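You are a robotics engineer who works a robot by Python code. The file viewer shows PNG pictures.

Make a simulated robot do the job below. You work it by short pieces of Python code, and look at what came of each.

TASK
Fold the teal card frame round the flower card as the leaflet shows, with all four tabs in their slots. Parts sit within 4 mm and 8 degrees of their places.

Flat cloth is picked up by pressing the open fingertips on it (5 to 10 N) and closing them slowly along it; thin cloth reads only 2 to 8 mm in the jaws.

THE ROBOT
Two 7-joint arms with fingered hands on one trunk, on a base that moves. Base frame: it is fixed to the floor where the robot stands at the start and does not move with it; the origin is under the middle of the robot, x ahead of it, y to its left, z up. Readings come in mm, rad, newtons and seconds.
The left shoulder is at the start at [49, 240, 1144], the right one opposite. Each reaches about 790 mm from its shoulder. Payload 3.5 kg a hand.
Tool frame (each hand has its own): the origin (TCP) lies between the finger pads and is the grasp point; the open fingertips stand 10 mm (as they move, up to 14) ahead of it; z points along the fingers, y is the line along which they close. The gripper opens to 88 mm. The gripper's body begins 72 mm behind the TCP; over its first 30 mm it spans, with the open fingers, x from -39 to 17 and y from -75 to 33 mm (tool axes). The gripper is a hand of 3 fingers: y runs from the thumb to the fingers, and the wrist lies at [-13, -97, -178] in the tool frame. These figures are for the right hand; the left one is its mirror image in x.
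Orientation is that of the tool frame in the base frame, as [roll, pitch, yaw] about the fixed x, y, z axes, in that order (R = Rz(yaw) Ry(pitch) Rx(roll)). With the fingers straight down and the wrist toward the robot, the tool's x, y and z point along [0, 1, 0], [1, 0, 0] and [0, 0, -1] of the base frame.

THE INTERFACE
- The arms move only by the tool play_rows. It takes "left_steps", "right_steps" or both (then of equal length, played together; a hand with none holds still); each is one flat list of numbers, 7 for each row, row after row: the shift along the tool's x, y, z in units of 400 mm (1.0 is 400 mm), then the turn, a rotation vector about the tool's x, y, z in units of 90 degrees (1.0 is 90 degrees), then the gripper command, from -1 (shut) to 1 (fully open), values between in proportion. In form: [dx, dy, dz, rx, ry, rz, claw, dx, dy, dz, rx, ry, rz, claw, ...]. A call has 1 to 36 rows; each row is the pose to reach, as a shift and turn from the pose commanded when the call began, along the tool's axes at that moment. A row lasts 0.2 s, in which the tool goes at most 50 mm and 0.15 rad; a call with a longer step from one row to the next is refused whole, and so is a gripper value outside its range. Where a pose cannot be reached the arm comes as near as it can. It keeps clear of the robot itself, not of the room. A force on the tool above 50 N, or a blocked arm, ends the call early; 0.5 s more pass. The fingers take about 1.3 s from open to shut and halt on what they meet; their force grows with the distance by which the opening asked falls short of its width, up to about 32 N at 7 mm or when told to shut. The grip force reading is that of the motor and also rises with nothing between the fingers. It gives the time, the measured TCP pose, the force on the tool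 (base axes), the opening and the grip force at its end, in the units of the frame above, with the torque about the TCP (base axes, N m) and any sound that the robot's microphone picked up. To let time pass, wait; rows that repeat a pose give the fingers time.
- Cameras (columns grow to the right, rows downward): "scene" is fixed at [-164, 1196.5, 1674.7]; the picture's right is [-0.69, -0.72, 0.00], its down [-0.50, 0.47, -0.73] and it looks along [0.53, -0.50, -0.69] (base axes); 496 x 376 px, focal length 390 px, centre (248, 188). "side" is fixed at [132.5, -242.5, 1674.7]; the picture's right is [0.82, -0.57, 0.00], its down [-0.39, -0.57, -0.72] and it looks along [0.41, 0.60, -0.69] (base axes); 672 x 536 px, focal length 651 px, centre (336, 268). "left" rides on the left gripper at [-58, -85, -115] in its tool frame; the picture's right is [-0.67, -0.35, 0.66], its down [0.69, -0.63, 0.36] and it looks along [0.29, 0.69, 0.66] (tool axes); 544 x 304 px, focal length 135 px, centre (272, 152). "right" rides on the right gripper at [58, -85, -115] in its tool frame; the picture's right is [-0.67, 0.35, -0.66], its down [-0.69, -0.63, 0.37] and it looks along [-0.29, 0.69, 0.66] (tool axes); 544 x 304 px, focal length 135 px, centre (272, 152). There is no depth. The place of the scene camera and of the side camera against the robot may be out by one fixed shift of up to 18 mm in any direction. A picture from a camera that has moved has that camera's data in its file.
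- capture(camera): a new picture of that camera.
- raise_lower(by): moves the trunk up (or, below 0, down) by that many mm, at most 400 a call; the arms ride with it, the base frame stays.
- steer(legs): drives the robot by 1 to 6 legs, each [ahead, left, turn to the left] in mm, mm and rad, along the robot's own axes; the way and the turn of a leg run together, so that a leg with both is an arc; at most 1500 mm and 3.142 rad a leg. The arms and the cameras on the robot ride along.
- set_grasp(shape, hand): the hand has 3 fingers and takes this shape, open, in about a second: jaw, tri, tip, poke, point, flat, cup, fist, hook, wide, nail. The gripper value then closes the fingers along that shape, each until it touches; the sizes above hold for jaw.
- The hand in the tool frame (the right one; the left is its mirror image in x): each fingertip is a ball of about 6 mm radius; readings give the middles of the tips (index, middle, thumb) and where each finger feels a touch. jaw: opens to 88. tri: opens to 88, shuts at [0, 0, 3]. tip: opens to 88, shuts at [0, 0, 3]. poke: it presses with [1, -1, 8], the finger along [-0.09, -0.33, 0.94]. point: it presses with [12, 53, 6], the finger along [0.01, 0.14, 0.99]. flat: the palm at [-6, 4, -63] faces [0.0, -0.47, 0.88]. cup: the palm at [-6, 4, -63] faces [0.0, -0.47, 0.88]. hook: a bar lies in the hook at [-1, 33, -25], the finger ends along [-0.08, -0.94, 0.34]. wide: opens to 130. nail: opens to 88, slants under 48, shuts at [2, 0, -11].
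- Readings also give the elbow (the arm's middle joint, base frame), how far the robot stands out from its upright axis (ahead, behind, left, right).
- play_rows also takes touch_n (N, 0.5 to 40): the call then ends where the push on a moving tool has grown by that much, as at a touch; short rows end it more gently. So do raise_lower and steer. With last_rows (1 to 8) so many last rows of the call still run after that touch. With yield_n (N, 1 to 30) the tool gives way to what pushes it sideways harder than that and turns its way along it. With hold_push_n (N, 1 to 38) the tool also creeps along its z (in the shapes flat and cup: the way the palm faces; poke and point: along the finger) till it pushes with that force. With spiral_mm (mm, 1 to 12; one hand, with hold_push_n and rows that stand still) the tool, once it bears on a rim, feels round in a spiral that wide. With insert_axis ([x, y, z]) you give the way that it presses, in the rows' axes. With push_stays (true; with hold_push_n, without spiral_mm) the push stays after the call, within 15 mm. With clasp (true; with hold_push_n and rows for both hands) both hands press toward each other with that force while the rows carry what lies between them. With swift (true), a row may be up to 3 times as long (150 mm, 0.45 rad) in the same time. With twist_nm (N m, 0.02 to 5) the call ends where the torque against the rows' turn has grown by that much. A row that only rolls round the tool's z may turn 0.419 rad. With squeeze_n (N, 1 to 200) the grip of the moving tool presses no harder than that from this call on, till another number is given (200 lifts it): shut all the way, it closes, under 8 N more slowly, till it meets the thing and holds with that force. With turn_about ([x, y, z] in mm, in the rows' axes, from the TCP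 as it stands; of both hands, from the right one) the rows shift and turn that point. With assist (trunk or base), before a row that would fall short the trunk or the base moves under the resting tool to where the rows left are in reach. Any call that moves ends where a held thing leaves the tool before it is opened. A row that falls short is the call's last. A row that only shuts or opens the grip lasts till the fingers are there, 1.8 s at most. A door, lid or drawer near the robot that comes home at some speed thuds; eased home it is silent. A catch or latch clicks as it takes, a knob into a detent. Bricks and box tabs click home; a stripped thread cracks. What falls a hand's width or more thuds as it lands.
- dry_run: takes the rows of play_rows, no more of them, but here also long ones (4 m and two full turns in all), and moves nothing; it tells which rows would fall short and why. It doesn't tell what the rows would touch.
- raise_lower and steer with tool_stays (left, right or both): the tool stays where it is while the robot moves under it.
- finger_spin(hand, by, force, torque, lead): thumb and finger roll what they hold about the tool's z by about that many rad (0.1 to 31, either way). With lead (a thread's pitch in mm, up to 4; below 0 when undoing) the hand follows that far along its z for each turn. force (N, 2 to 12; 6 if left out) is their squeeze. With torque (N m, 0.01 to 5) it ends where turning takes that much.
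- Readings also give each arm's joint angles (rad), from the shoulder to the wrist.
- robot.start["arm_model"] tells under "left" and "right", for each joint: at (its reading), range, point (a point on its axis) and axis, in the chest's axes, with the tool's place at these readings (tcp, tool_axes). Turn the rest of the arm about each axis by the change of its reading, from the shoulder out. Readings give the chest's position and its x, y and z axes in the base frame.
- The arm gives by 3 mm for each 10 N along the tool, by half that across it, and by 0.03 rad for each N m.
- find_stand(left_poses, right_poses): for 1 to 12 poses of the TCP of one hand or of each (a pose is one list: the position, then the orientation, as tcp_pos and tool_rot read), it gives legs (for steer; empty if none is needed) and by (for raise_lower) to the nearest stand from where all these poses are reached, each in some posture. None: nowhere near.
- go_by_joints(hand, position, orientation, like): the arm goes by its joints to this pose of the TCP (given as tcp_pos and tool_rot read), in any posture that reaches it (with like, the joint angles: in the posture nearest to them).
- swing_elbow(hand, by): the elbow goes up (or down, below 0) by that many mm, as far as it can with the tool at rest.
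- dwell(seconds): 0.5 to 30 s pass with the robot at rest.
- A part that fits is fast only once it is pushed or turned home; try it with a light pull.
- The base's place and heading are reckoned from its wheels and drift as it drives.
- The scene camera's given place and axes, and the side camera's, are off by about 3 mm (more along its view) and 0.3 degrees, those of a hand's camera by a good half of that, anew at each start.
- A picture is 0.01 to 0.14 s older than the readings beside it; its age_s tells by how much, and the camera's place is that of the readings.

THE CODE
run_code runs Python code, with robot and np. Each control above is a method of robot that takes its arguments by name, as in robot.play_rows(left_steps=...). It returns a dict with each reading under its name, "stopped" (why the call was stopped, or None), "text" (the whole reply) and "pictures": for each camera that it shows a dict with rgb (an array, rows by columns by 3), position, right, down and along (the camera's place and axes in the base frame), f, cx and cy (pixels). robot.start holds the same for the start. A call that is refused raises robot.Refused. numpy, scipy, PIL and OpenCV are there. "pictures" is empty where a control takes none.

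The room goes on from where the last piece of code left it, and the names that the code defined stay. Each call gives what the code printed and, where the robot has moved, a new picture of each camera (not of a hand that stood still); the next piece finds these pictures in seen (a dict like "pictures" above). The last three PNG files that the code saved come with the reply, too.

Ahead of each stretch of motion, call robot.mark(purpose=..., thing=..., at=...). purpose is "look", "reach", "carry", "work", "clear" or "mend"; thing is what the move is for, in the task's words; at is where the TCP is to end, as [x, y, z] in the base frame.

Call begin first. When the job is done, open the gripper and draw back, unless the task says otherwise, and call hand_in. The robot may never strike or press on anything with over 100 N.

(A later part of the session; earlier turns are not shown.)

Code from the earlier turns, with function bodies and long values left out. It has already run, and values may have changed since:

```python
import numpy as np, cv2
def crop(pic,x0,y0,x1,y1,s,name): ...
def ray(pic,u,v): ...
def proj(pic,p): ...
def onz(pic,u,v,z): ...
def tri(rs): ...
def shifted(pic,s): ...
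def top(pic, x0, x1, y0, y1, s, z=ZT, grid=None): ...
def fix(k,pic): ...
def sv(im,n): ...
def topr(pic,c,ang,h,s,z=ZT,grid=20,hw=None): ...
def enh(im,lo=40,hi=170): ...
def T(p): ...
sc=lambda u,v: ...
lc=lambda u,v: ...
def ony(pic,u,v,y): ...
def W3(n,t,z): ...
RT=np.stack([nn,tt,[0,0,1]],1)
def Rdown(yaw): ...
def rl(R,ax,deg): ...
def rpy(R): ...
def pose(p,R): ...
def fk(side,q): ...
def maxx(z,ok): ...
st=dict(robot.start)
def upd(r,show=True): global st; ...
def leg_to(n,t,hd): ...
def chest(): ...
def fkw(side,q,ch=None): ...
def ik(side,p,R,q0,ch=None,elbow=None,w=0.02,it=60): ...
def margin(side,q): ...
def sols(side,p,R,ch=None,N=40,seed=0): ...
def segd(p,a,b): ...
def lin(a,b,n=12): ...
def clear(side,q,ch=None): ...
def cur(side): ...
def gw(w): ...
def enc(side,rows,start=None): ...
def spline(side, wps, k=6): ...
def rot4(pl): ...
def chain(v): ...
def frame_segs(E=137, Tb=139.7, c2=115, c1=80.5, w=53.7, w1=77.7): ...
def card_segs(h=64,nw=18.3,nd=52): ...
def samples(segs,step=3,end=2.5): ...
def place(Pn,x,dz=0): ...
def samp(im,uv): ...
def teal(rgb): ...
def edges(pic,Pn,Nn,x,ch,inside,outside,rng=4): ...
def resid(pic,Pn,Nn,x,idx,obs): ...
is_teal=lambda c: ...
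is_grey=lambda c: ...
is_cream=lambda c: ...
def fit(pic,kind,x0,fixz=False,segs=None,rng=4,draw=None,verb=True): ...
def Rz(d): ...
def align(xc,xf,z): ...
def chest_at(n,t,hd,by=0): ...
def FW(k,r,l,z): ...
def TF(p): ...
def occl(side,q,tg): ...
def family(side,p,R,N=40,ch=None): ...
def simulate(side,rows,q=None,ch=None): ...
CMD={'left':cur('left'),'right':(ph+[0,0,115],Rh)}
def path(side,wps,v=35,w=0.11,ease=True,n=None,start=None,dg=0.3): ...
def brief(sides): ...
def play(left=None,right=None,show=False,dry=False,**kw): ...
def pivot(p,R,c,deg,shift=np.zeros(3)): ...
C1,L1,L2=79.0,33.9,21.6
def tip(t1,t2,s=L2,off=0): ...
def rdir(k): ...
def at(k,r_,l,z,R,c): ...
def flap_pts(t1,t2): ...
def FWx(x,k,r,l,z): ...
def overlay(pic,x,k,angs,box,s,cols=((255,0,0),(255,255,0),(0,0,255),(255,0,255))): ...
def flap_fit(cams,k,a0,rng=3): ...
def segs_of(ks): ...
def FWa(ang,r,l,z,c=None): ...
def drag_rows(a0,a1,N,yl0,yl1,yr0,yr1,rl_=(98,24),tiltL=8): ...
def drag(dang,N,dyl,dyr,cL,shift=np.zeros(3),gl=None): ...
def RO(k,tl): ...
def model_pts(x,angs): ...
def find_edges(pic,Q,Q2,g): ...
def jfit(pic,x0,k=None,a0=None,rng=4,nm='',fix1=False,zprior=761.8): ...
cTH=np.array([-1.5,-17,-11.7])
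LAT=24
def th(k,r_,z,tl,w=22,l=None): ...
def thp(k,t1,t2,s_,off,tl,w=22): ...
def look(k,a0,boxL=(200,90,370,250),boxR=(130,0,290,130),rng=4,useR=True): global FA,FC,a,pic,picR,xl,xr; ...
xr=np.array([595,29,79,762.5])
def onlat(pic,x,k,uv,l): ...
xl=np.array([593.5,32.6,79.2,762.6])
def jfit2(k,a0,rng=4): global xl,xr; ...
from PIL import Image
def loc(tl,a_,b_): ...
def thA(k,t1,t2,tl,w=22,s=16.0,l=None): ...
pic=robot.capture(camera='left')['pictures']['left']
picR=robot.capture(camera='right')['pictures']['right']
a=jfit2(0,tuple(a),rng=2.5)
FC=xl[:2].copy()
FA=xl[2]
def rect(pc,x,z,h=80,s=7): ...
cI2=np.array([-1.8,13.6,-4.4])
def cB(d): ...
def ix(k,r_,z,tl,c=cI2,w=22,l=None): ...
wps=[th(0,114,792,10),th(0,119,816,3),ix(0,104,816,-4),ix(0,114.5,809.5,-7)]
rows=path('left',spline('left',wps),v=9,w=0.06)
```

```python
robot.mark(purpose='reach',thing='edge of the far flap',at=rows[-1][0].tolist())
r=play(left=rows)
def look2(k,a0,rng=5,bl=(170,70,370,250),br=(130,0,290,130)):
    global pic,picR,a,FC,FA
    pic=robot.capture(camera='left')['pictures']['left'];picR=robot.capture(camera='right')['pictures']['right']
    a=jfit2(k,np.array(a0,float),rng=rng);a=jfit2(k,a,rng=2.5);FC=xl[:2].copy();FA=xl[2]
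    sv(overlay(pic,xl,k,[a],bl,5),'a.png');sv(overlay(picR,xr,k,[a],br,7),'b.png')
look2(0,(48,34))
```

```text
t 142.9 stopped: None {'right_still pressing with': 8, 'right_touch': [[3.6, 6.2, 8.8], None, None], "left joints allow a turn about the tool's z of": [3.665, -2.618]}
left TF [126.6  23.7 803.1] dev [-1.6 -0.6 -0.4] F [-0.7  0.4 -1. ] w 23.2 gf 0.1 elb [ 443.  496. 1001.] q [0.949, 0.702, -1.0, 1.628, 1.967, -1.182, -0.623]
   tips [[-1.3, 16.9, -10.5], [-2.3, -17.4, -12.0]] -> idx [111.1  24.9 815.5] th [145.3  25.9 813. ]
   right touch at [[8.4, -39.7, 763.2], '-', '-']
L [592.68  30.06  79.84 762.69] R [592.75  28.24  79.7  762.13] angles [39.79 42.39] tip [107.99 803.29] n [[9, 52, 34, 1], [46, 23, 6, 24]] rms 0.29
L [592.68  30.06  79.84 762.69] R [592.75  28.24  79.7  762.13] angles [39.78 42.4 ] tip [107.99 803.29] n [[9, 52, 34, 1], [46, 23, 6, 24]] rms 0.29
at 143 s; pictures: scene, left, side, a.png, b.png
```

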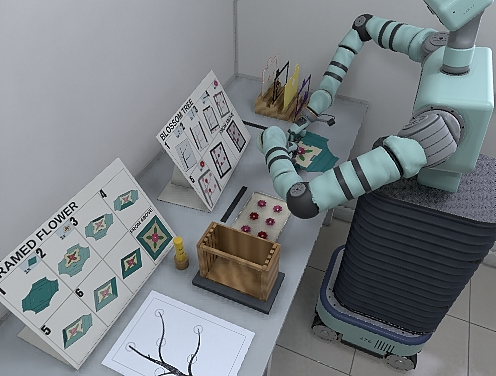

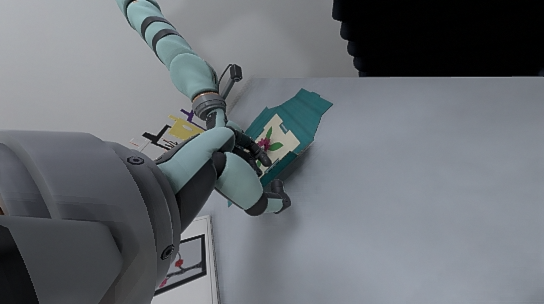

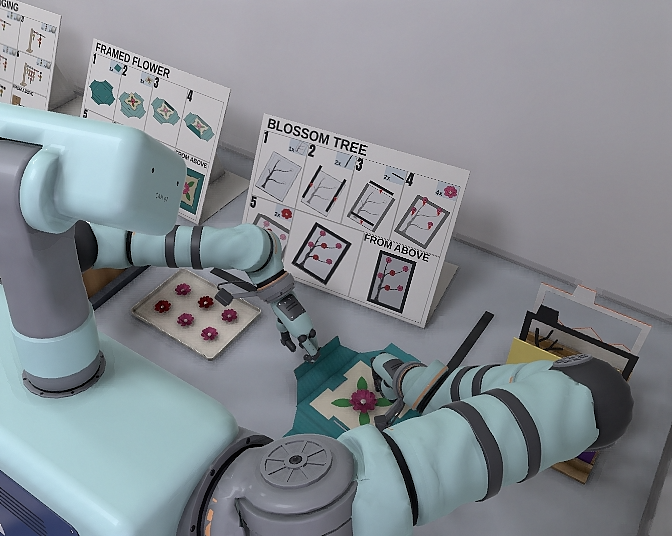

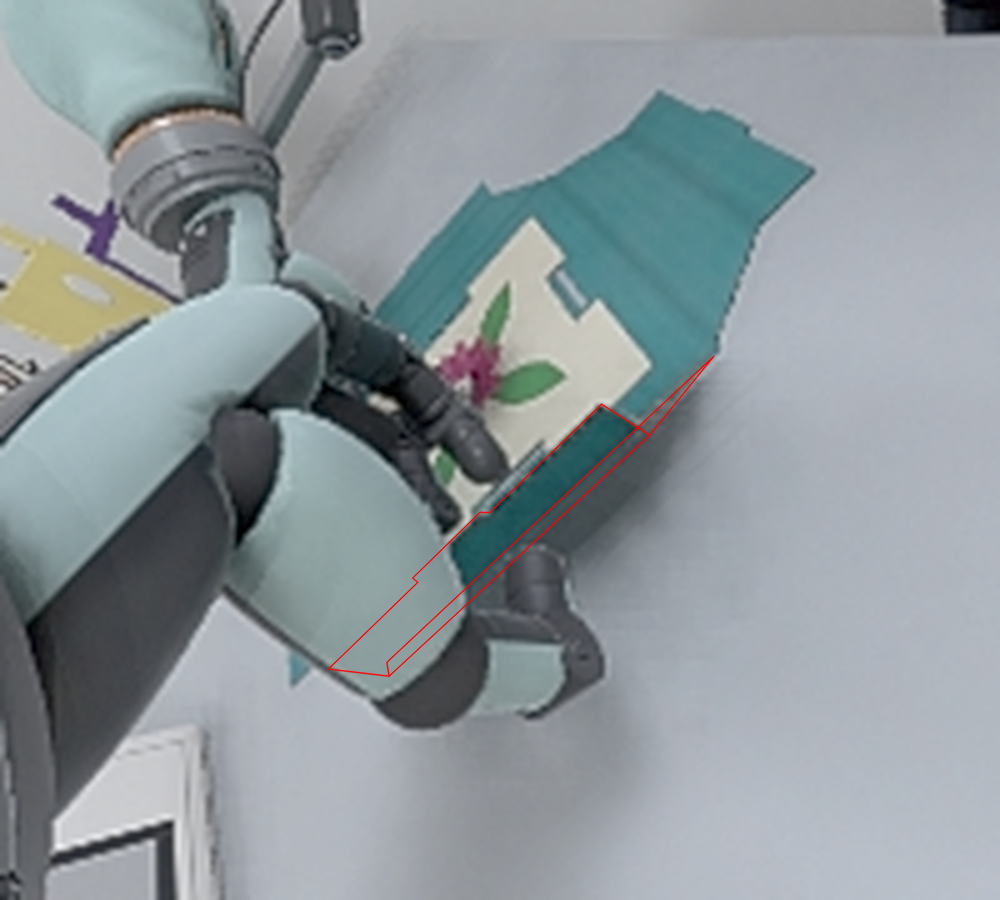

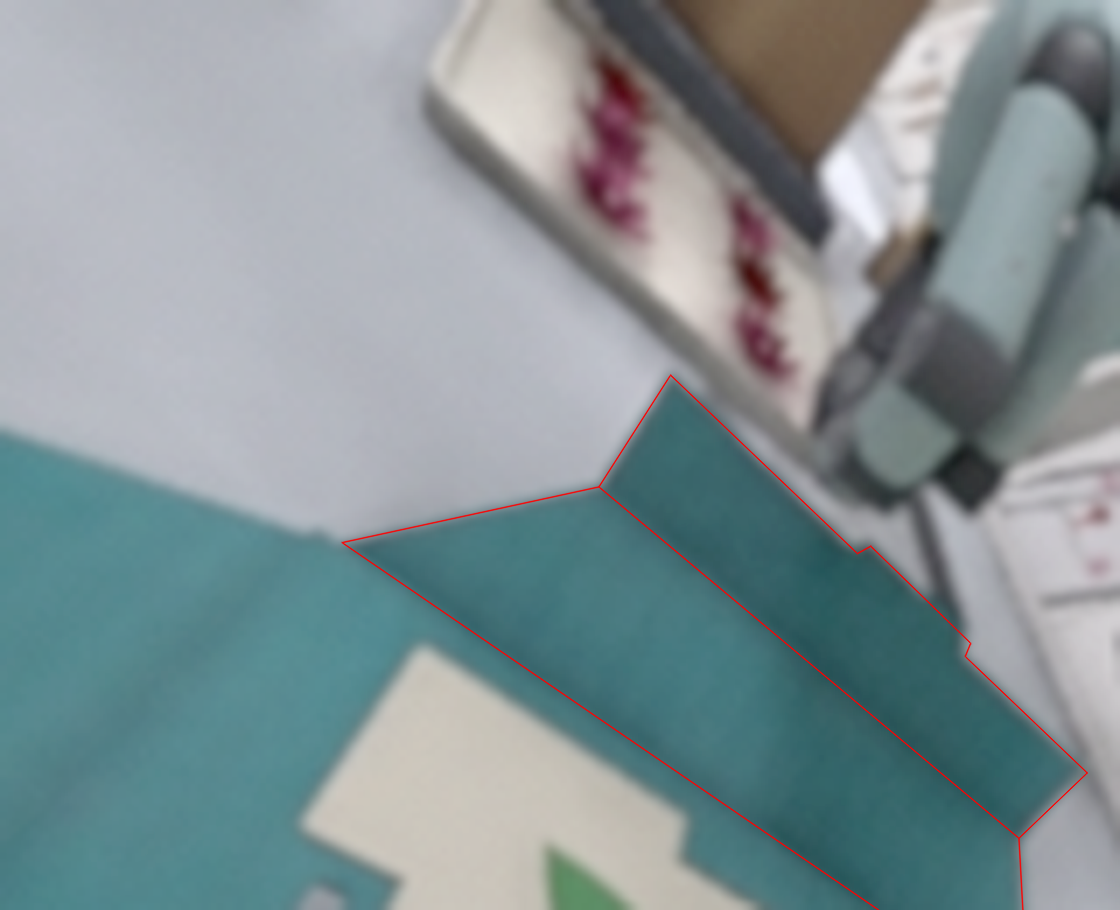

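```python
def ixA(k,t1,t2,tl,d=9,s=None,l=None):
    if s is None: q=tip(t1,t2,L2,0.7);return ix(k,q[0],q[1],tl,cB(d),l=l)
    q=tip(t1,t2,s,0.8);return ix(k,q[0],q[1],tl,cI2,l=l)
wps=[ixA(0,41,40,-9),ixA(0,46,50,-9),ixA(0,49,61,-9),ixA(0,49,75,-9),ixA(0,49,88,-9)]
rows=path('left',wps,v=3.5,w=0.05)
robot.mark(purpose='work',thing='far flap of the teal frame (outer crease)',at=rows[-1][0].tolist())
r=play(left=rows+[rows[-1]]*2)
print([TF(p+R@cI2).round(1) for p,R,g in rows])
look2(0,(49,88))
```

```text
t 146.0 stopped: None {'left_mean force': [0.1, 0.14, 0.15], 'right_mean force': [-0.3, -1.13, 8.39], 'right_still pressing with': 8, 'right_touch': [[2.1, 6.2, 9.3], None, None], "left joints allow a turn about the tool's z of": [3.491, -2.443]}
left TF [105.6  21.3 788.6] dev [ 0.7 -1.1 -1.7] F [-0.5 -0.3  1.2] w 21.9 gf 0.0 elb [443. 482. 986.] q [0.925, 0.642, -0.998, 1.58, 1.948, -1.147, -0.67]
   tips [[-2.0, 16.8, -9.5], [-2.3, -17.4, -12.0]] -> idx [ 90.5  23.3 800.6] th [124.7  23.7 797.7]
   right touch at [[6.0, -39.7, 762.7], '-', '-']
[array([113.1,  25.1, 808.5]), array([113.9,  24.9, 806.5]), array([115. ,  24.5, 803.6]), array([116.1,  24.1, 800.6]), array([114.8,  24. , 800. ]), array([111.7,  24. , 801. ]), array([108.6,  24. , 801.9]), array([105.4,  24. , 802. ]), array([102.2,  24. , 802. ]), array([ 99.3,  24. , 800.6]), array([ 96.5,  24. , 798.9]), array([ 94.8,  24. , 797.5]), array([ 93.9,  24. , 796.8])]
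L [591.53  31.3   79.83 762.25] R [592.73  28.27  79.71 762.14] angles [35.55 57.6 ] tip [105.39 801.48] n [[12, 52, 33, 14], [40, 23, 6, 24]] rms 0.39
L [591.57  31.23  79.78 762.29] R [592.72  28.27  79.71 762.15] angles [33.63 51.58] tip [109.03 800.5 ] n [[9, 52, 33, 14], [41, 23, 6, 24]] rms 0.29
at 146 s; pictures: scene, left, side, a.png, b.png
```

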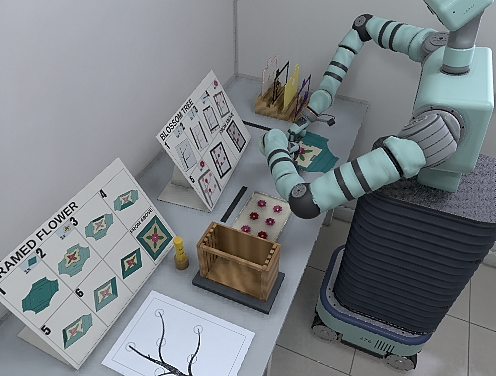

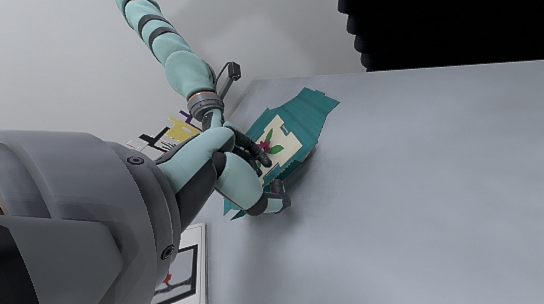

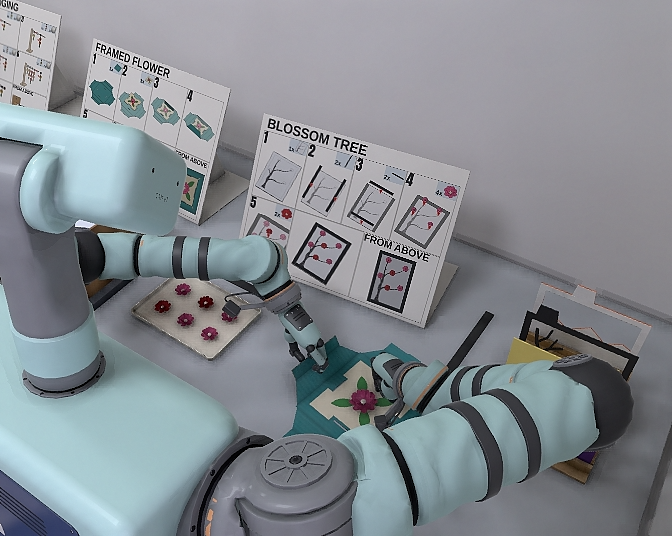

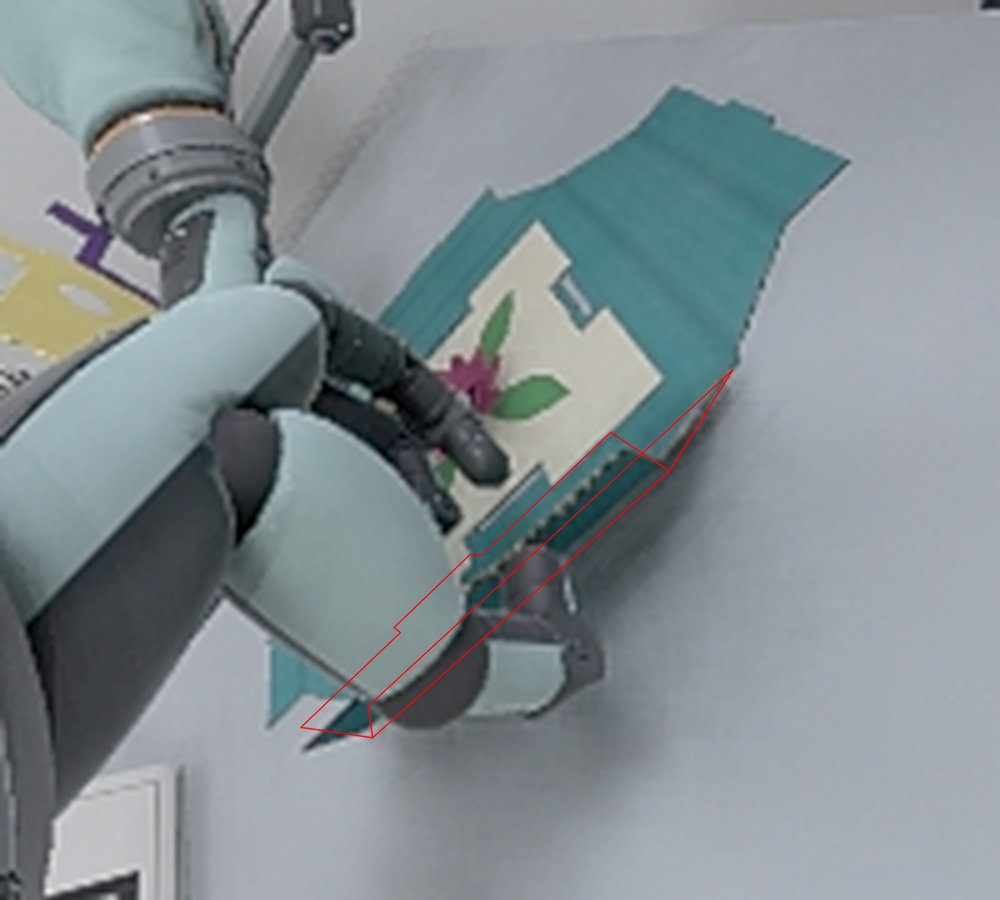

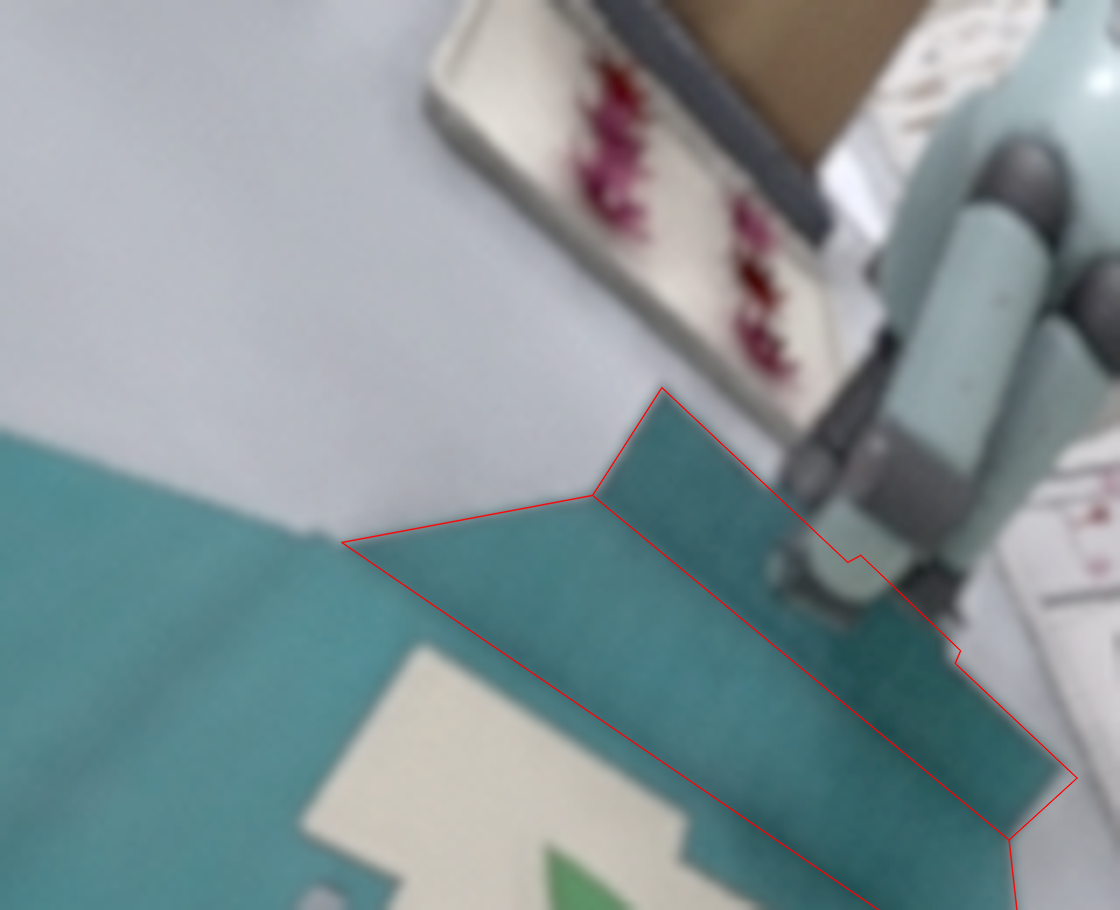

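```python
a=jfit2(0,np.array((35,30.)),rng=3);a=jfit2(0,a,rng=2)
FC=xl[:2].copy();FA=xl[2]
sv(overlay(pic,xl,0,[a],(215,130,335,235),9),'a.png');sv(overlay(picR,xr,0,[a],(190,20,300,130),10),'b.png')
print(TF(pic['position']),TF(picR['position']))
ps=robot.capture(camera='side')['pictures']['side'];crop(ps,270,310,370,400,10,'c.png')
```

```text
L [591.44  30.98  79.77 762.14] R [592.69  28.21  79.64 762.13] angles [35.36 17.75] tip [119.61 797.09] n [[12, 52, 33, 16], [42, 23, 6, 24]] rms 0.35
L [591.44  30.95  79.76 762.14] R [592.68  28.21  79.64 762.12] angles [35.22 18.61] tip [119.44 797.19] n [[13, 52, 33, 16], [42, 23, 6, 24]] rms 0.37
[207.51  80.68 890.3 ] [-80.43  55.99 864.1 ]
at 146 s; pictures: a.png, b.png, c.png
```

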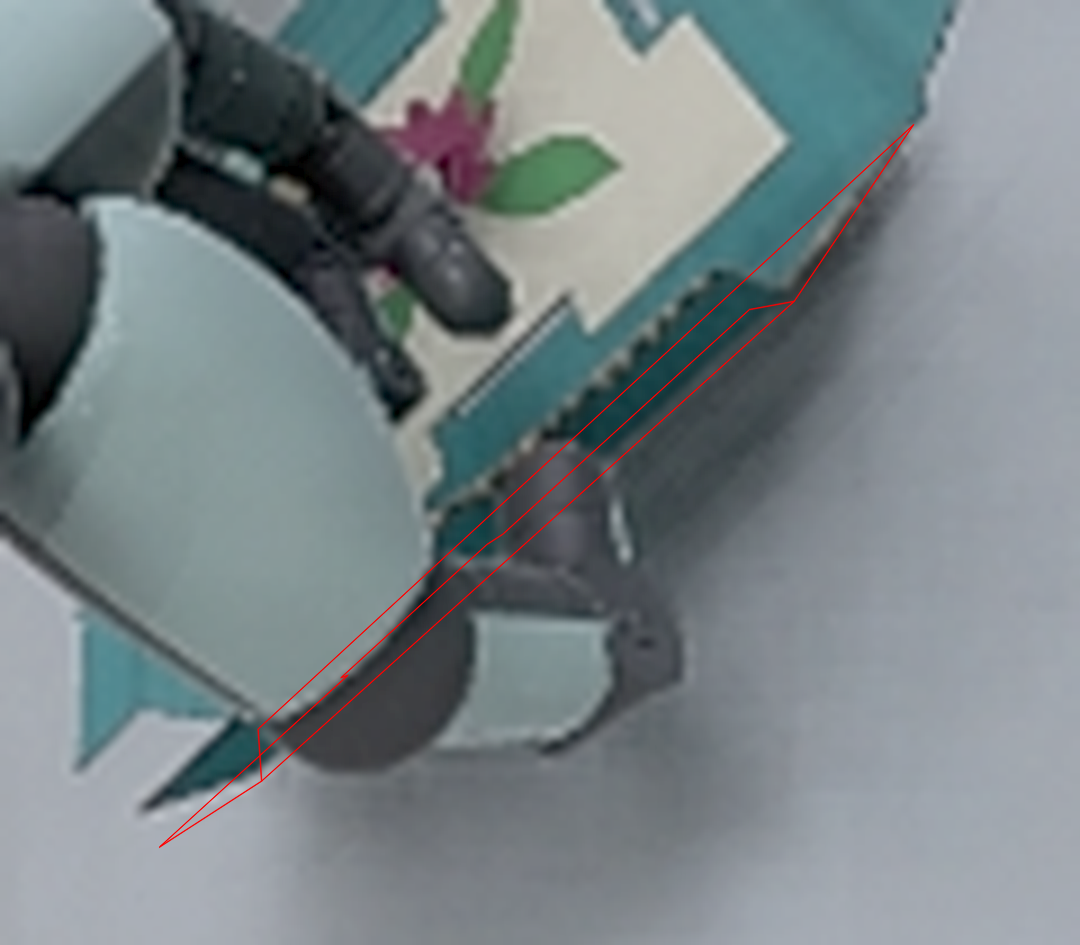

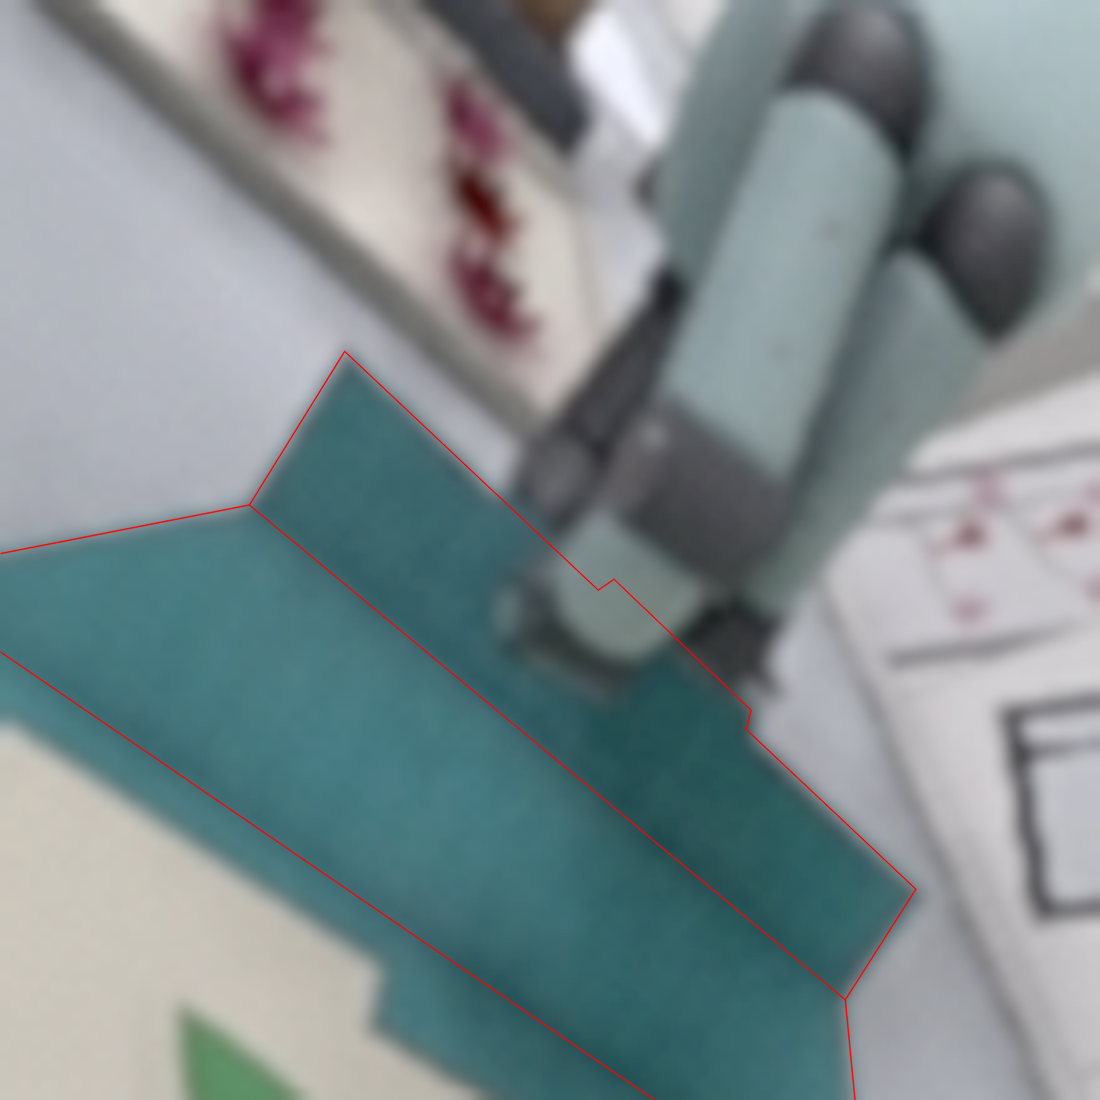

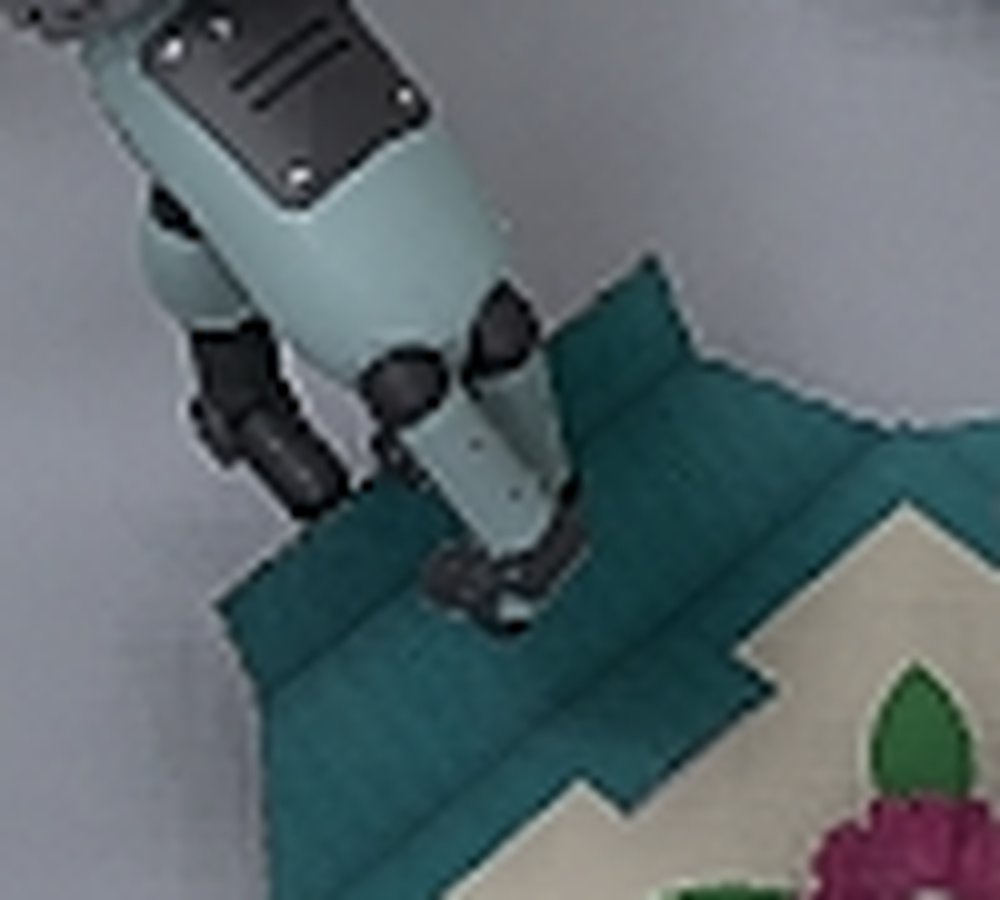

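```python
def tri2(p1,uv1,p2,uv2):
    o1,d1=ray(p1,*uv1);o2,d2=ray(p2,*uv2);d1=d1/np.linalg.norm(d1);d2=d2/np.linalg.norm(d2)
    s=np.linalg.lstsq(np.c_[d1,-d2],o2-o1,rcond=None)[0];A=o1+s[0]*d1;B=o2+s[1]*d2
    return TF((A+B)/2).round(1),np.linalg.norm(A-B).round(1)
print('tip+',tri2(pic,(295.2,160),picR,(224.5,55.2)))
print('apex+',tri2(pic,(302.2,162.2),picR,(215,70.5)))
print('tip-',tri2(pic,(230.6,219.8),picR,(281.6,109)))
print('c1+',tri2(pic,(215+920/9,130+118/9),picR,(130+343/7,542/7)))
p,R=cur('left');ft=np.array(st['left_fingertips'])
def tipsov(pc,box,s,name):
    x0,y0,x1,y1=box;im=np.array(Image.fromarray(pc['rgb'][y0:y1,x0:x1]).resize(((x1-x0)*s,(y1-y0)*s),Image.LANCZOS));im=(255*(im/255.)**.6).astype(np.uint8)
    for c in ft:
        P_=p+R@c;uv=(proj(pc,P_[None])[0]-[x0,y0])*s;dz=(P_-np.array(pc['position']))@np.array(pc['along'])
        cv2.circle(im,tuple(uv.astype(int).tolist()),int(6*pc['f']/dz*s),(255,0,0),1);cv2.drawMarker(im,tuple(uv.astype(int).tolist()),(255,0,0),0,8,1)
    for c in (cI2,cB(9),cB(18),cB(27),cTH+[0,4.3,7.5]):
        uv=(proj(pc,(p+R@c)[None])[0]-[x0,y0])*s;cv2.drawMarker(im,tuple(uv.astype(int).tolist()),(255,255,0),0,8,1)
    sv(im,name)
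tipsov(pic,(240,130,305,220),12,'a.png');tipsov(picR,(225,40,285,100),16,'b.png')
```

```text
tip+ (array([113.2,  51.7, 799.3]), np.float64(2.0))
apex+ (array([104.2,  51.6, 780.8]), np.float64(1.9))
tip- (array([113.9, -53.6, 799.7]), np.float64(1.2))
c1+ (array([ 78.3,  76. , 760.4]), np.float64(3.1))
at 146 s; pictures: a.png, b.png
```

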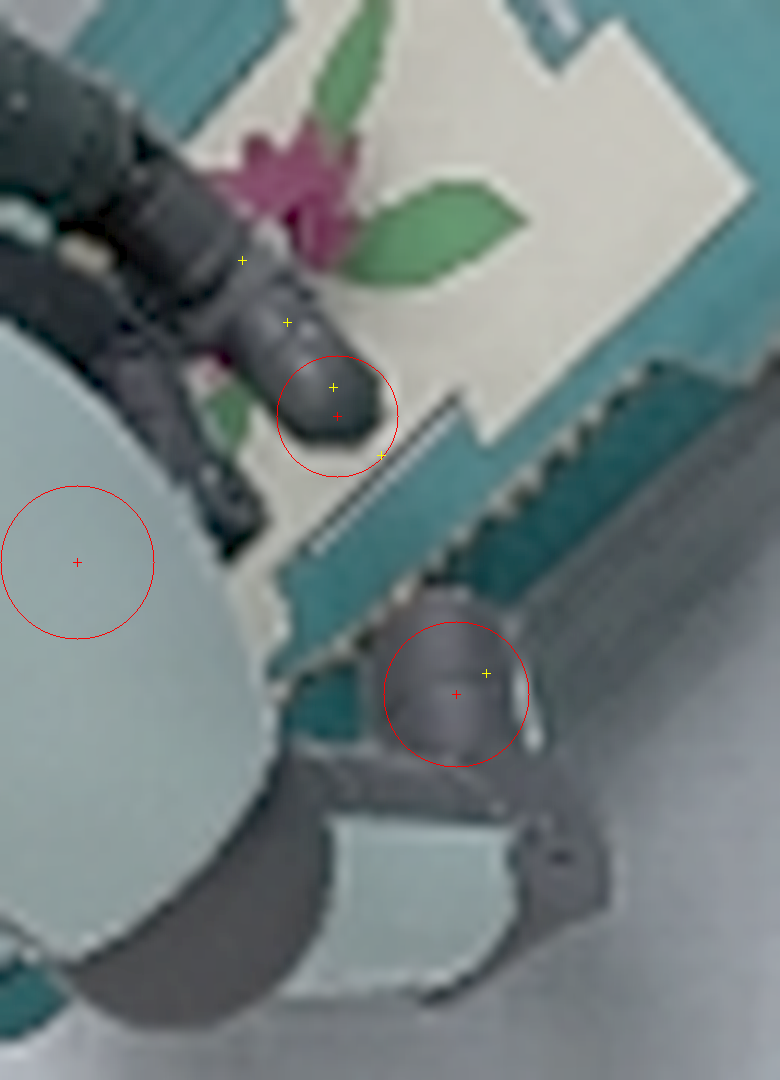

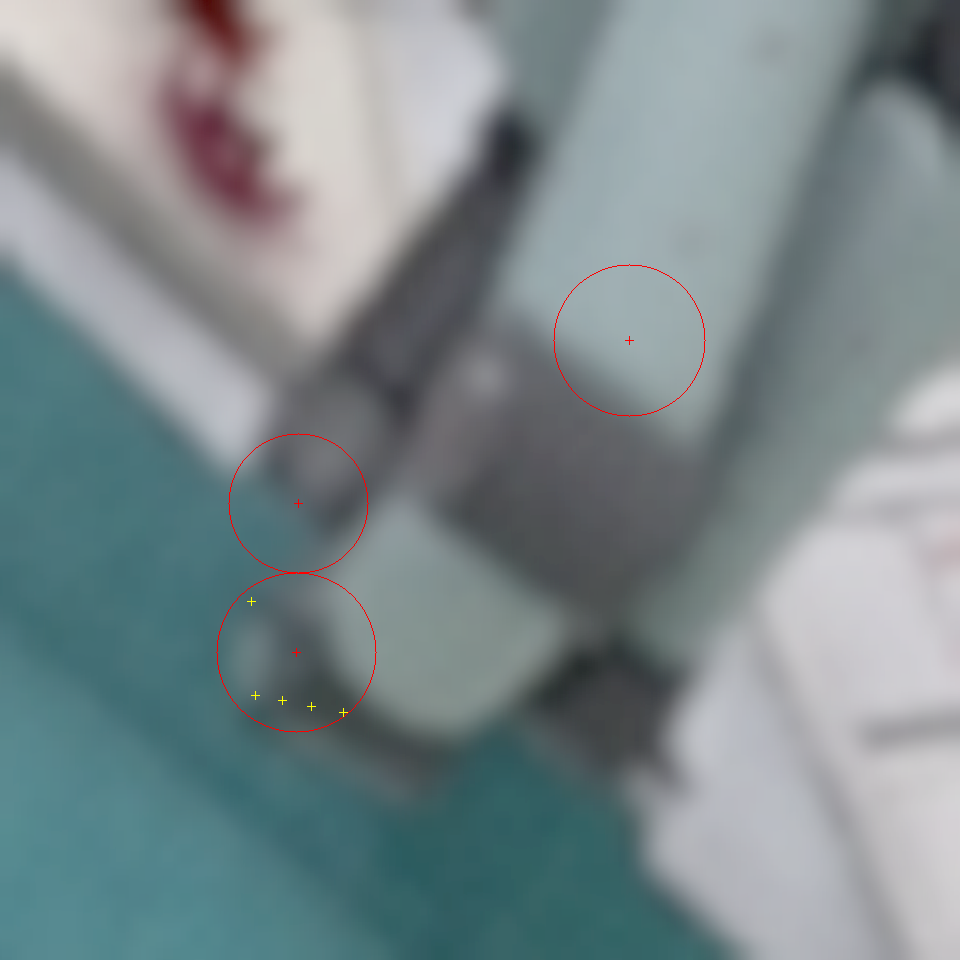

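```python
cP=np.array([-2,0,-11.])
def pn(k,t1,t2,tl,s=16,g=-1,l=None):
    q=tip(t1,t2,s);R=RO(k,tl);return (FW(k,q[0],LAT if l is None else l,q[1])-R@cP,R,g)
w0=pn(0,40,38,-9,15)
seq=[(43,56,0),(39,72,10),(33,88,19),(28,102,25)]
rows0=path('left',[w0],n=3,ease=False)+[w0]
rows1=path('left',[pn(0,*s_,s=15.5) for s_ in seq],v=3.5,w=0.07,start=w0[:2],dg=9)
rows1=[(p,R,-1) for p,R,g in rows1]
print(len(rows1));play(left=rows0+rows1,dry=True)
robot.mark(purpose='reach',thing='outer panel of the far flap',at=w0[0].tolist())
r=play(left=rows0+[w0]*2,squeeze_n=10)
pic=robot.capture(camera='left')['pictures']['left'];crop(pic,215,130,335,235,9,'a.png')
print(st['right_fingertips'])
```

```text
11
every row is in reach
t 147.7 stopped: None {'left_mean force': [-0.23, -0.03, 0.1], 'left_touch': [[-0.1, -1.4, -6.4], None, [-2.5, -3.5, -11.5]], 'right_mean force': [-0.17, -0.47, 8.05], 'right_still pressing with': 8, 'right_touch': [[3.4, 5.8, 9.1], None, None], "left joints allow a turn about the tool's z of": [3.491, -2.443]}
left TF [105.1  22.8 785. ] dev [-1.  -1.1 -0.8] F [-0.2 -0.2  0.4] w 0.1 gf 10.1 elb [442. 480. 983.] q [0.916, 0.639, -0.998, 1.571, 1.944, -1.143, -0.682]
   tips [[-2.7, 4.2, -9.8], [-2.4, -9.2, -11.1]] -> idx [102.5  25.5 795.3] th [115.9  25.3 794.5]
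   left touch at [[107.5, 22.9, 791.1], '-', [110.4, 25.3, 795.8]]
   right touch at [[5.5, -39.7, 762.8], '-', '-']
[[1.4, 2.4, 2.7], [-8.4, -2.4, -39.4], [5.9, -1.6, -34.7]]
at 148 s; pictures: scene, left, side, a.png
```

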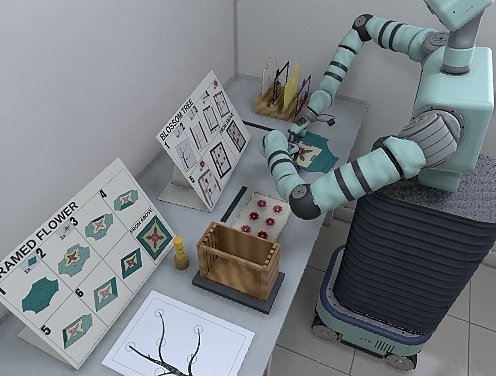

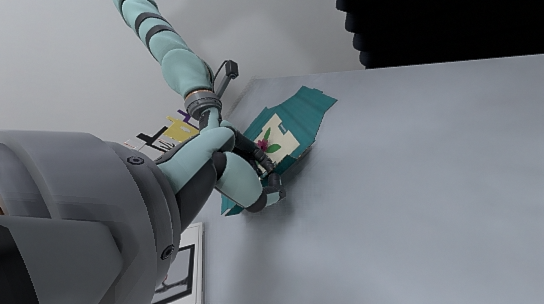

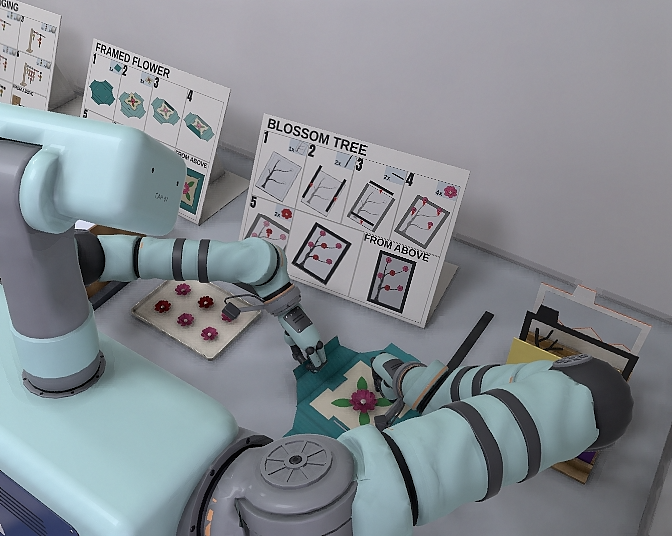

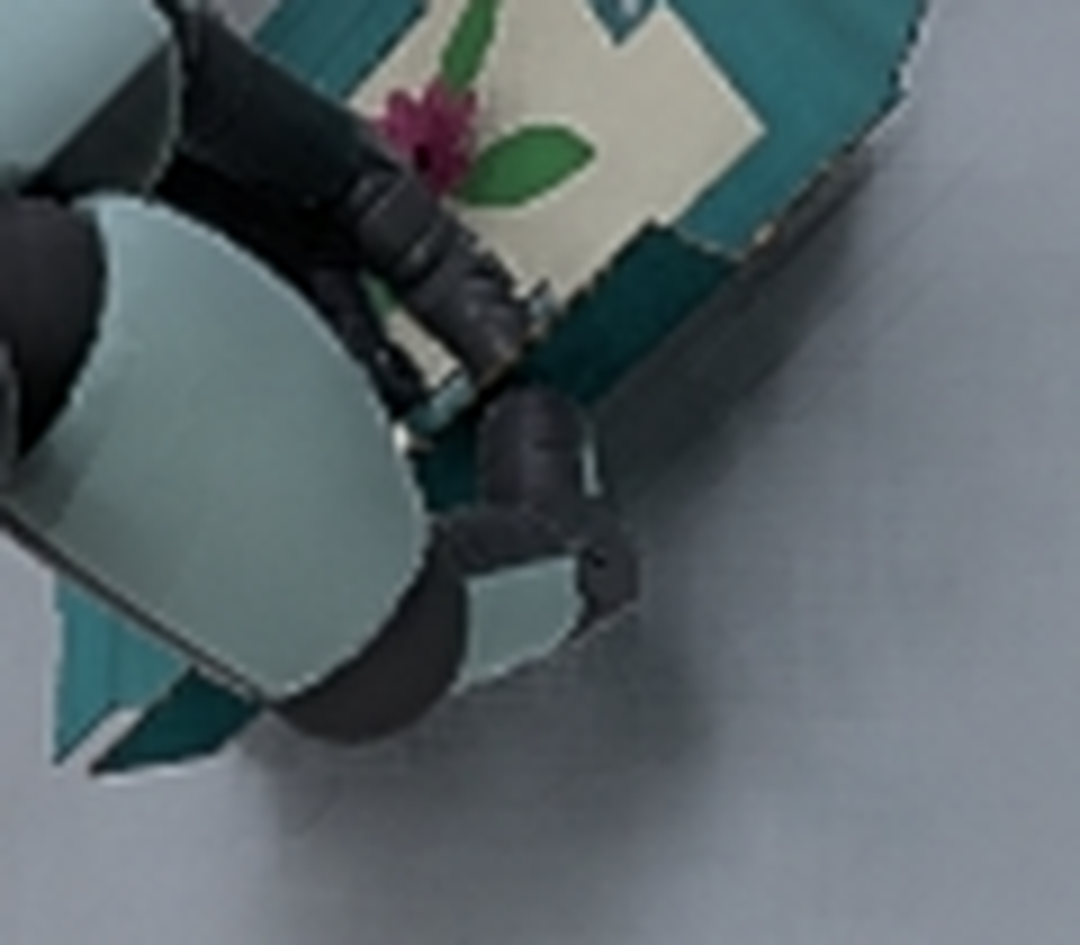

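```python
cP=np.array([-2.5,-2.5,-10.5])
s0=13.8
off=(CMD['left'][0]+CMD['left'][1]@cP)-FW(0,tip(40,38,s0)[0],LAT,tip(40,38,s0)[1]);print(off)
wps=[(lambda w:(w[0]+off,w[1],-1))(pn(0,*s_,s=s0)) for s_ in [(42,56,2),(38,72,13),(32,88,22),(27,102,28)]]
rows=path('left',wps,v=3.5,w=0.075)
print(len(rows));play(left=rows,dry=True)
robot.mark(purpose='work',thing='far flap of the teal frame (outer crease)',at=rows[-1][0].tolist())
r=play(left=rows+[rows[-1]]*2)
pic=robot.capture(camera='left')['pictures']['left'];picR=robot.capture(camera='right')['pictures']['right']
sv(overlay(pic,xl,0,[(27,102)],(190,100,380,260),6),'a.png');sv(overlay(picR,xr,0,[(27,102)],(150,0,310,150),7),'b.png')
```

```text
[-1.07  2.47  0.29]
11
every row is in reach
t 150.5 stopped: None {'left_mean force': [-0.53, 2.55, 3.1], 'left_touch': [[-0.8, -2.3, -8.3], None, [-0.1, -3.3, -7.6]], 'right_mean force': [0.0, -0.95, 8.19], 'right_still pressing with': 8, 'right_touch': [[3.4, 6.0, 9.2], None, None], "left joints allow a turn about the tool's z of": [1.571, -1.92]}
left TF [108.  21. 777.] dev [1.4 1.9 0.8] F [0.6 2.6 2.1] w 0.1 gf 10.0 elb [ 506.  403. 1041.] q [1.276, 0.468, -1.361, 1.534, 1.7, -1.478, -0.012]
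   tips [[-3.8, 2.2, -10.9], [-2.2, -8.4, -11.4]] -> idx [100.9  24.8 785.6] th [110.   23.2 791. ]
   left touch at [[106.1, 21.8, 785.4], '-', [107.3, 21.1, 785.3]]
   right touch at [[5.8, -39.6, 762.7], '-', '-']
at 151 s; pictures: scene, left, side, a.png, b.png
```

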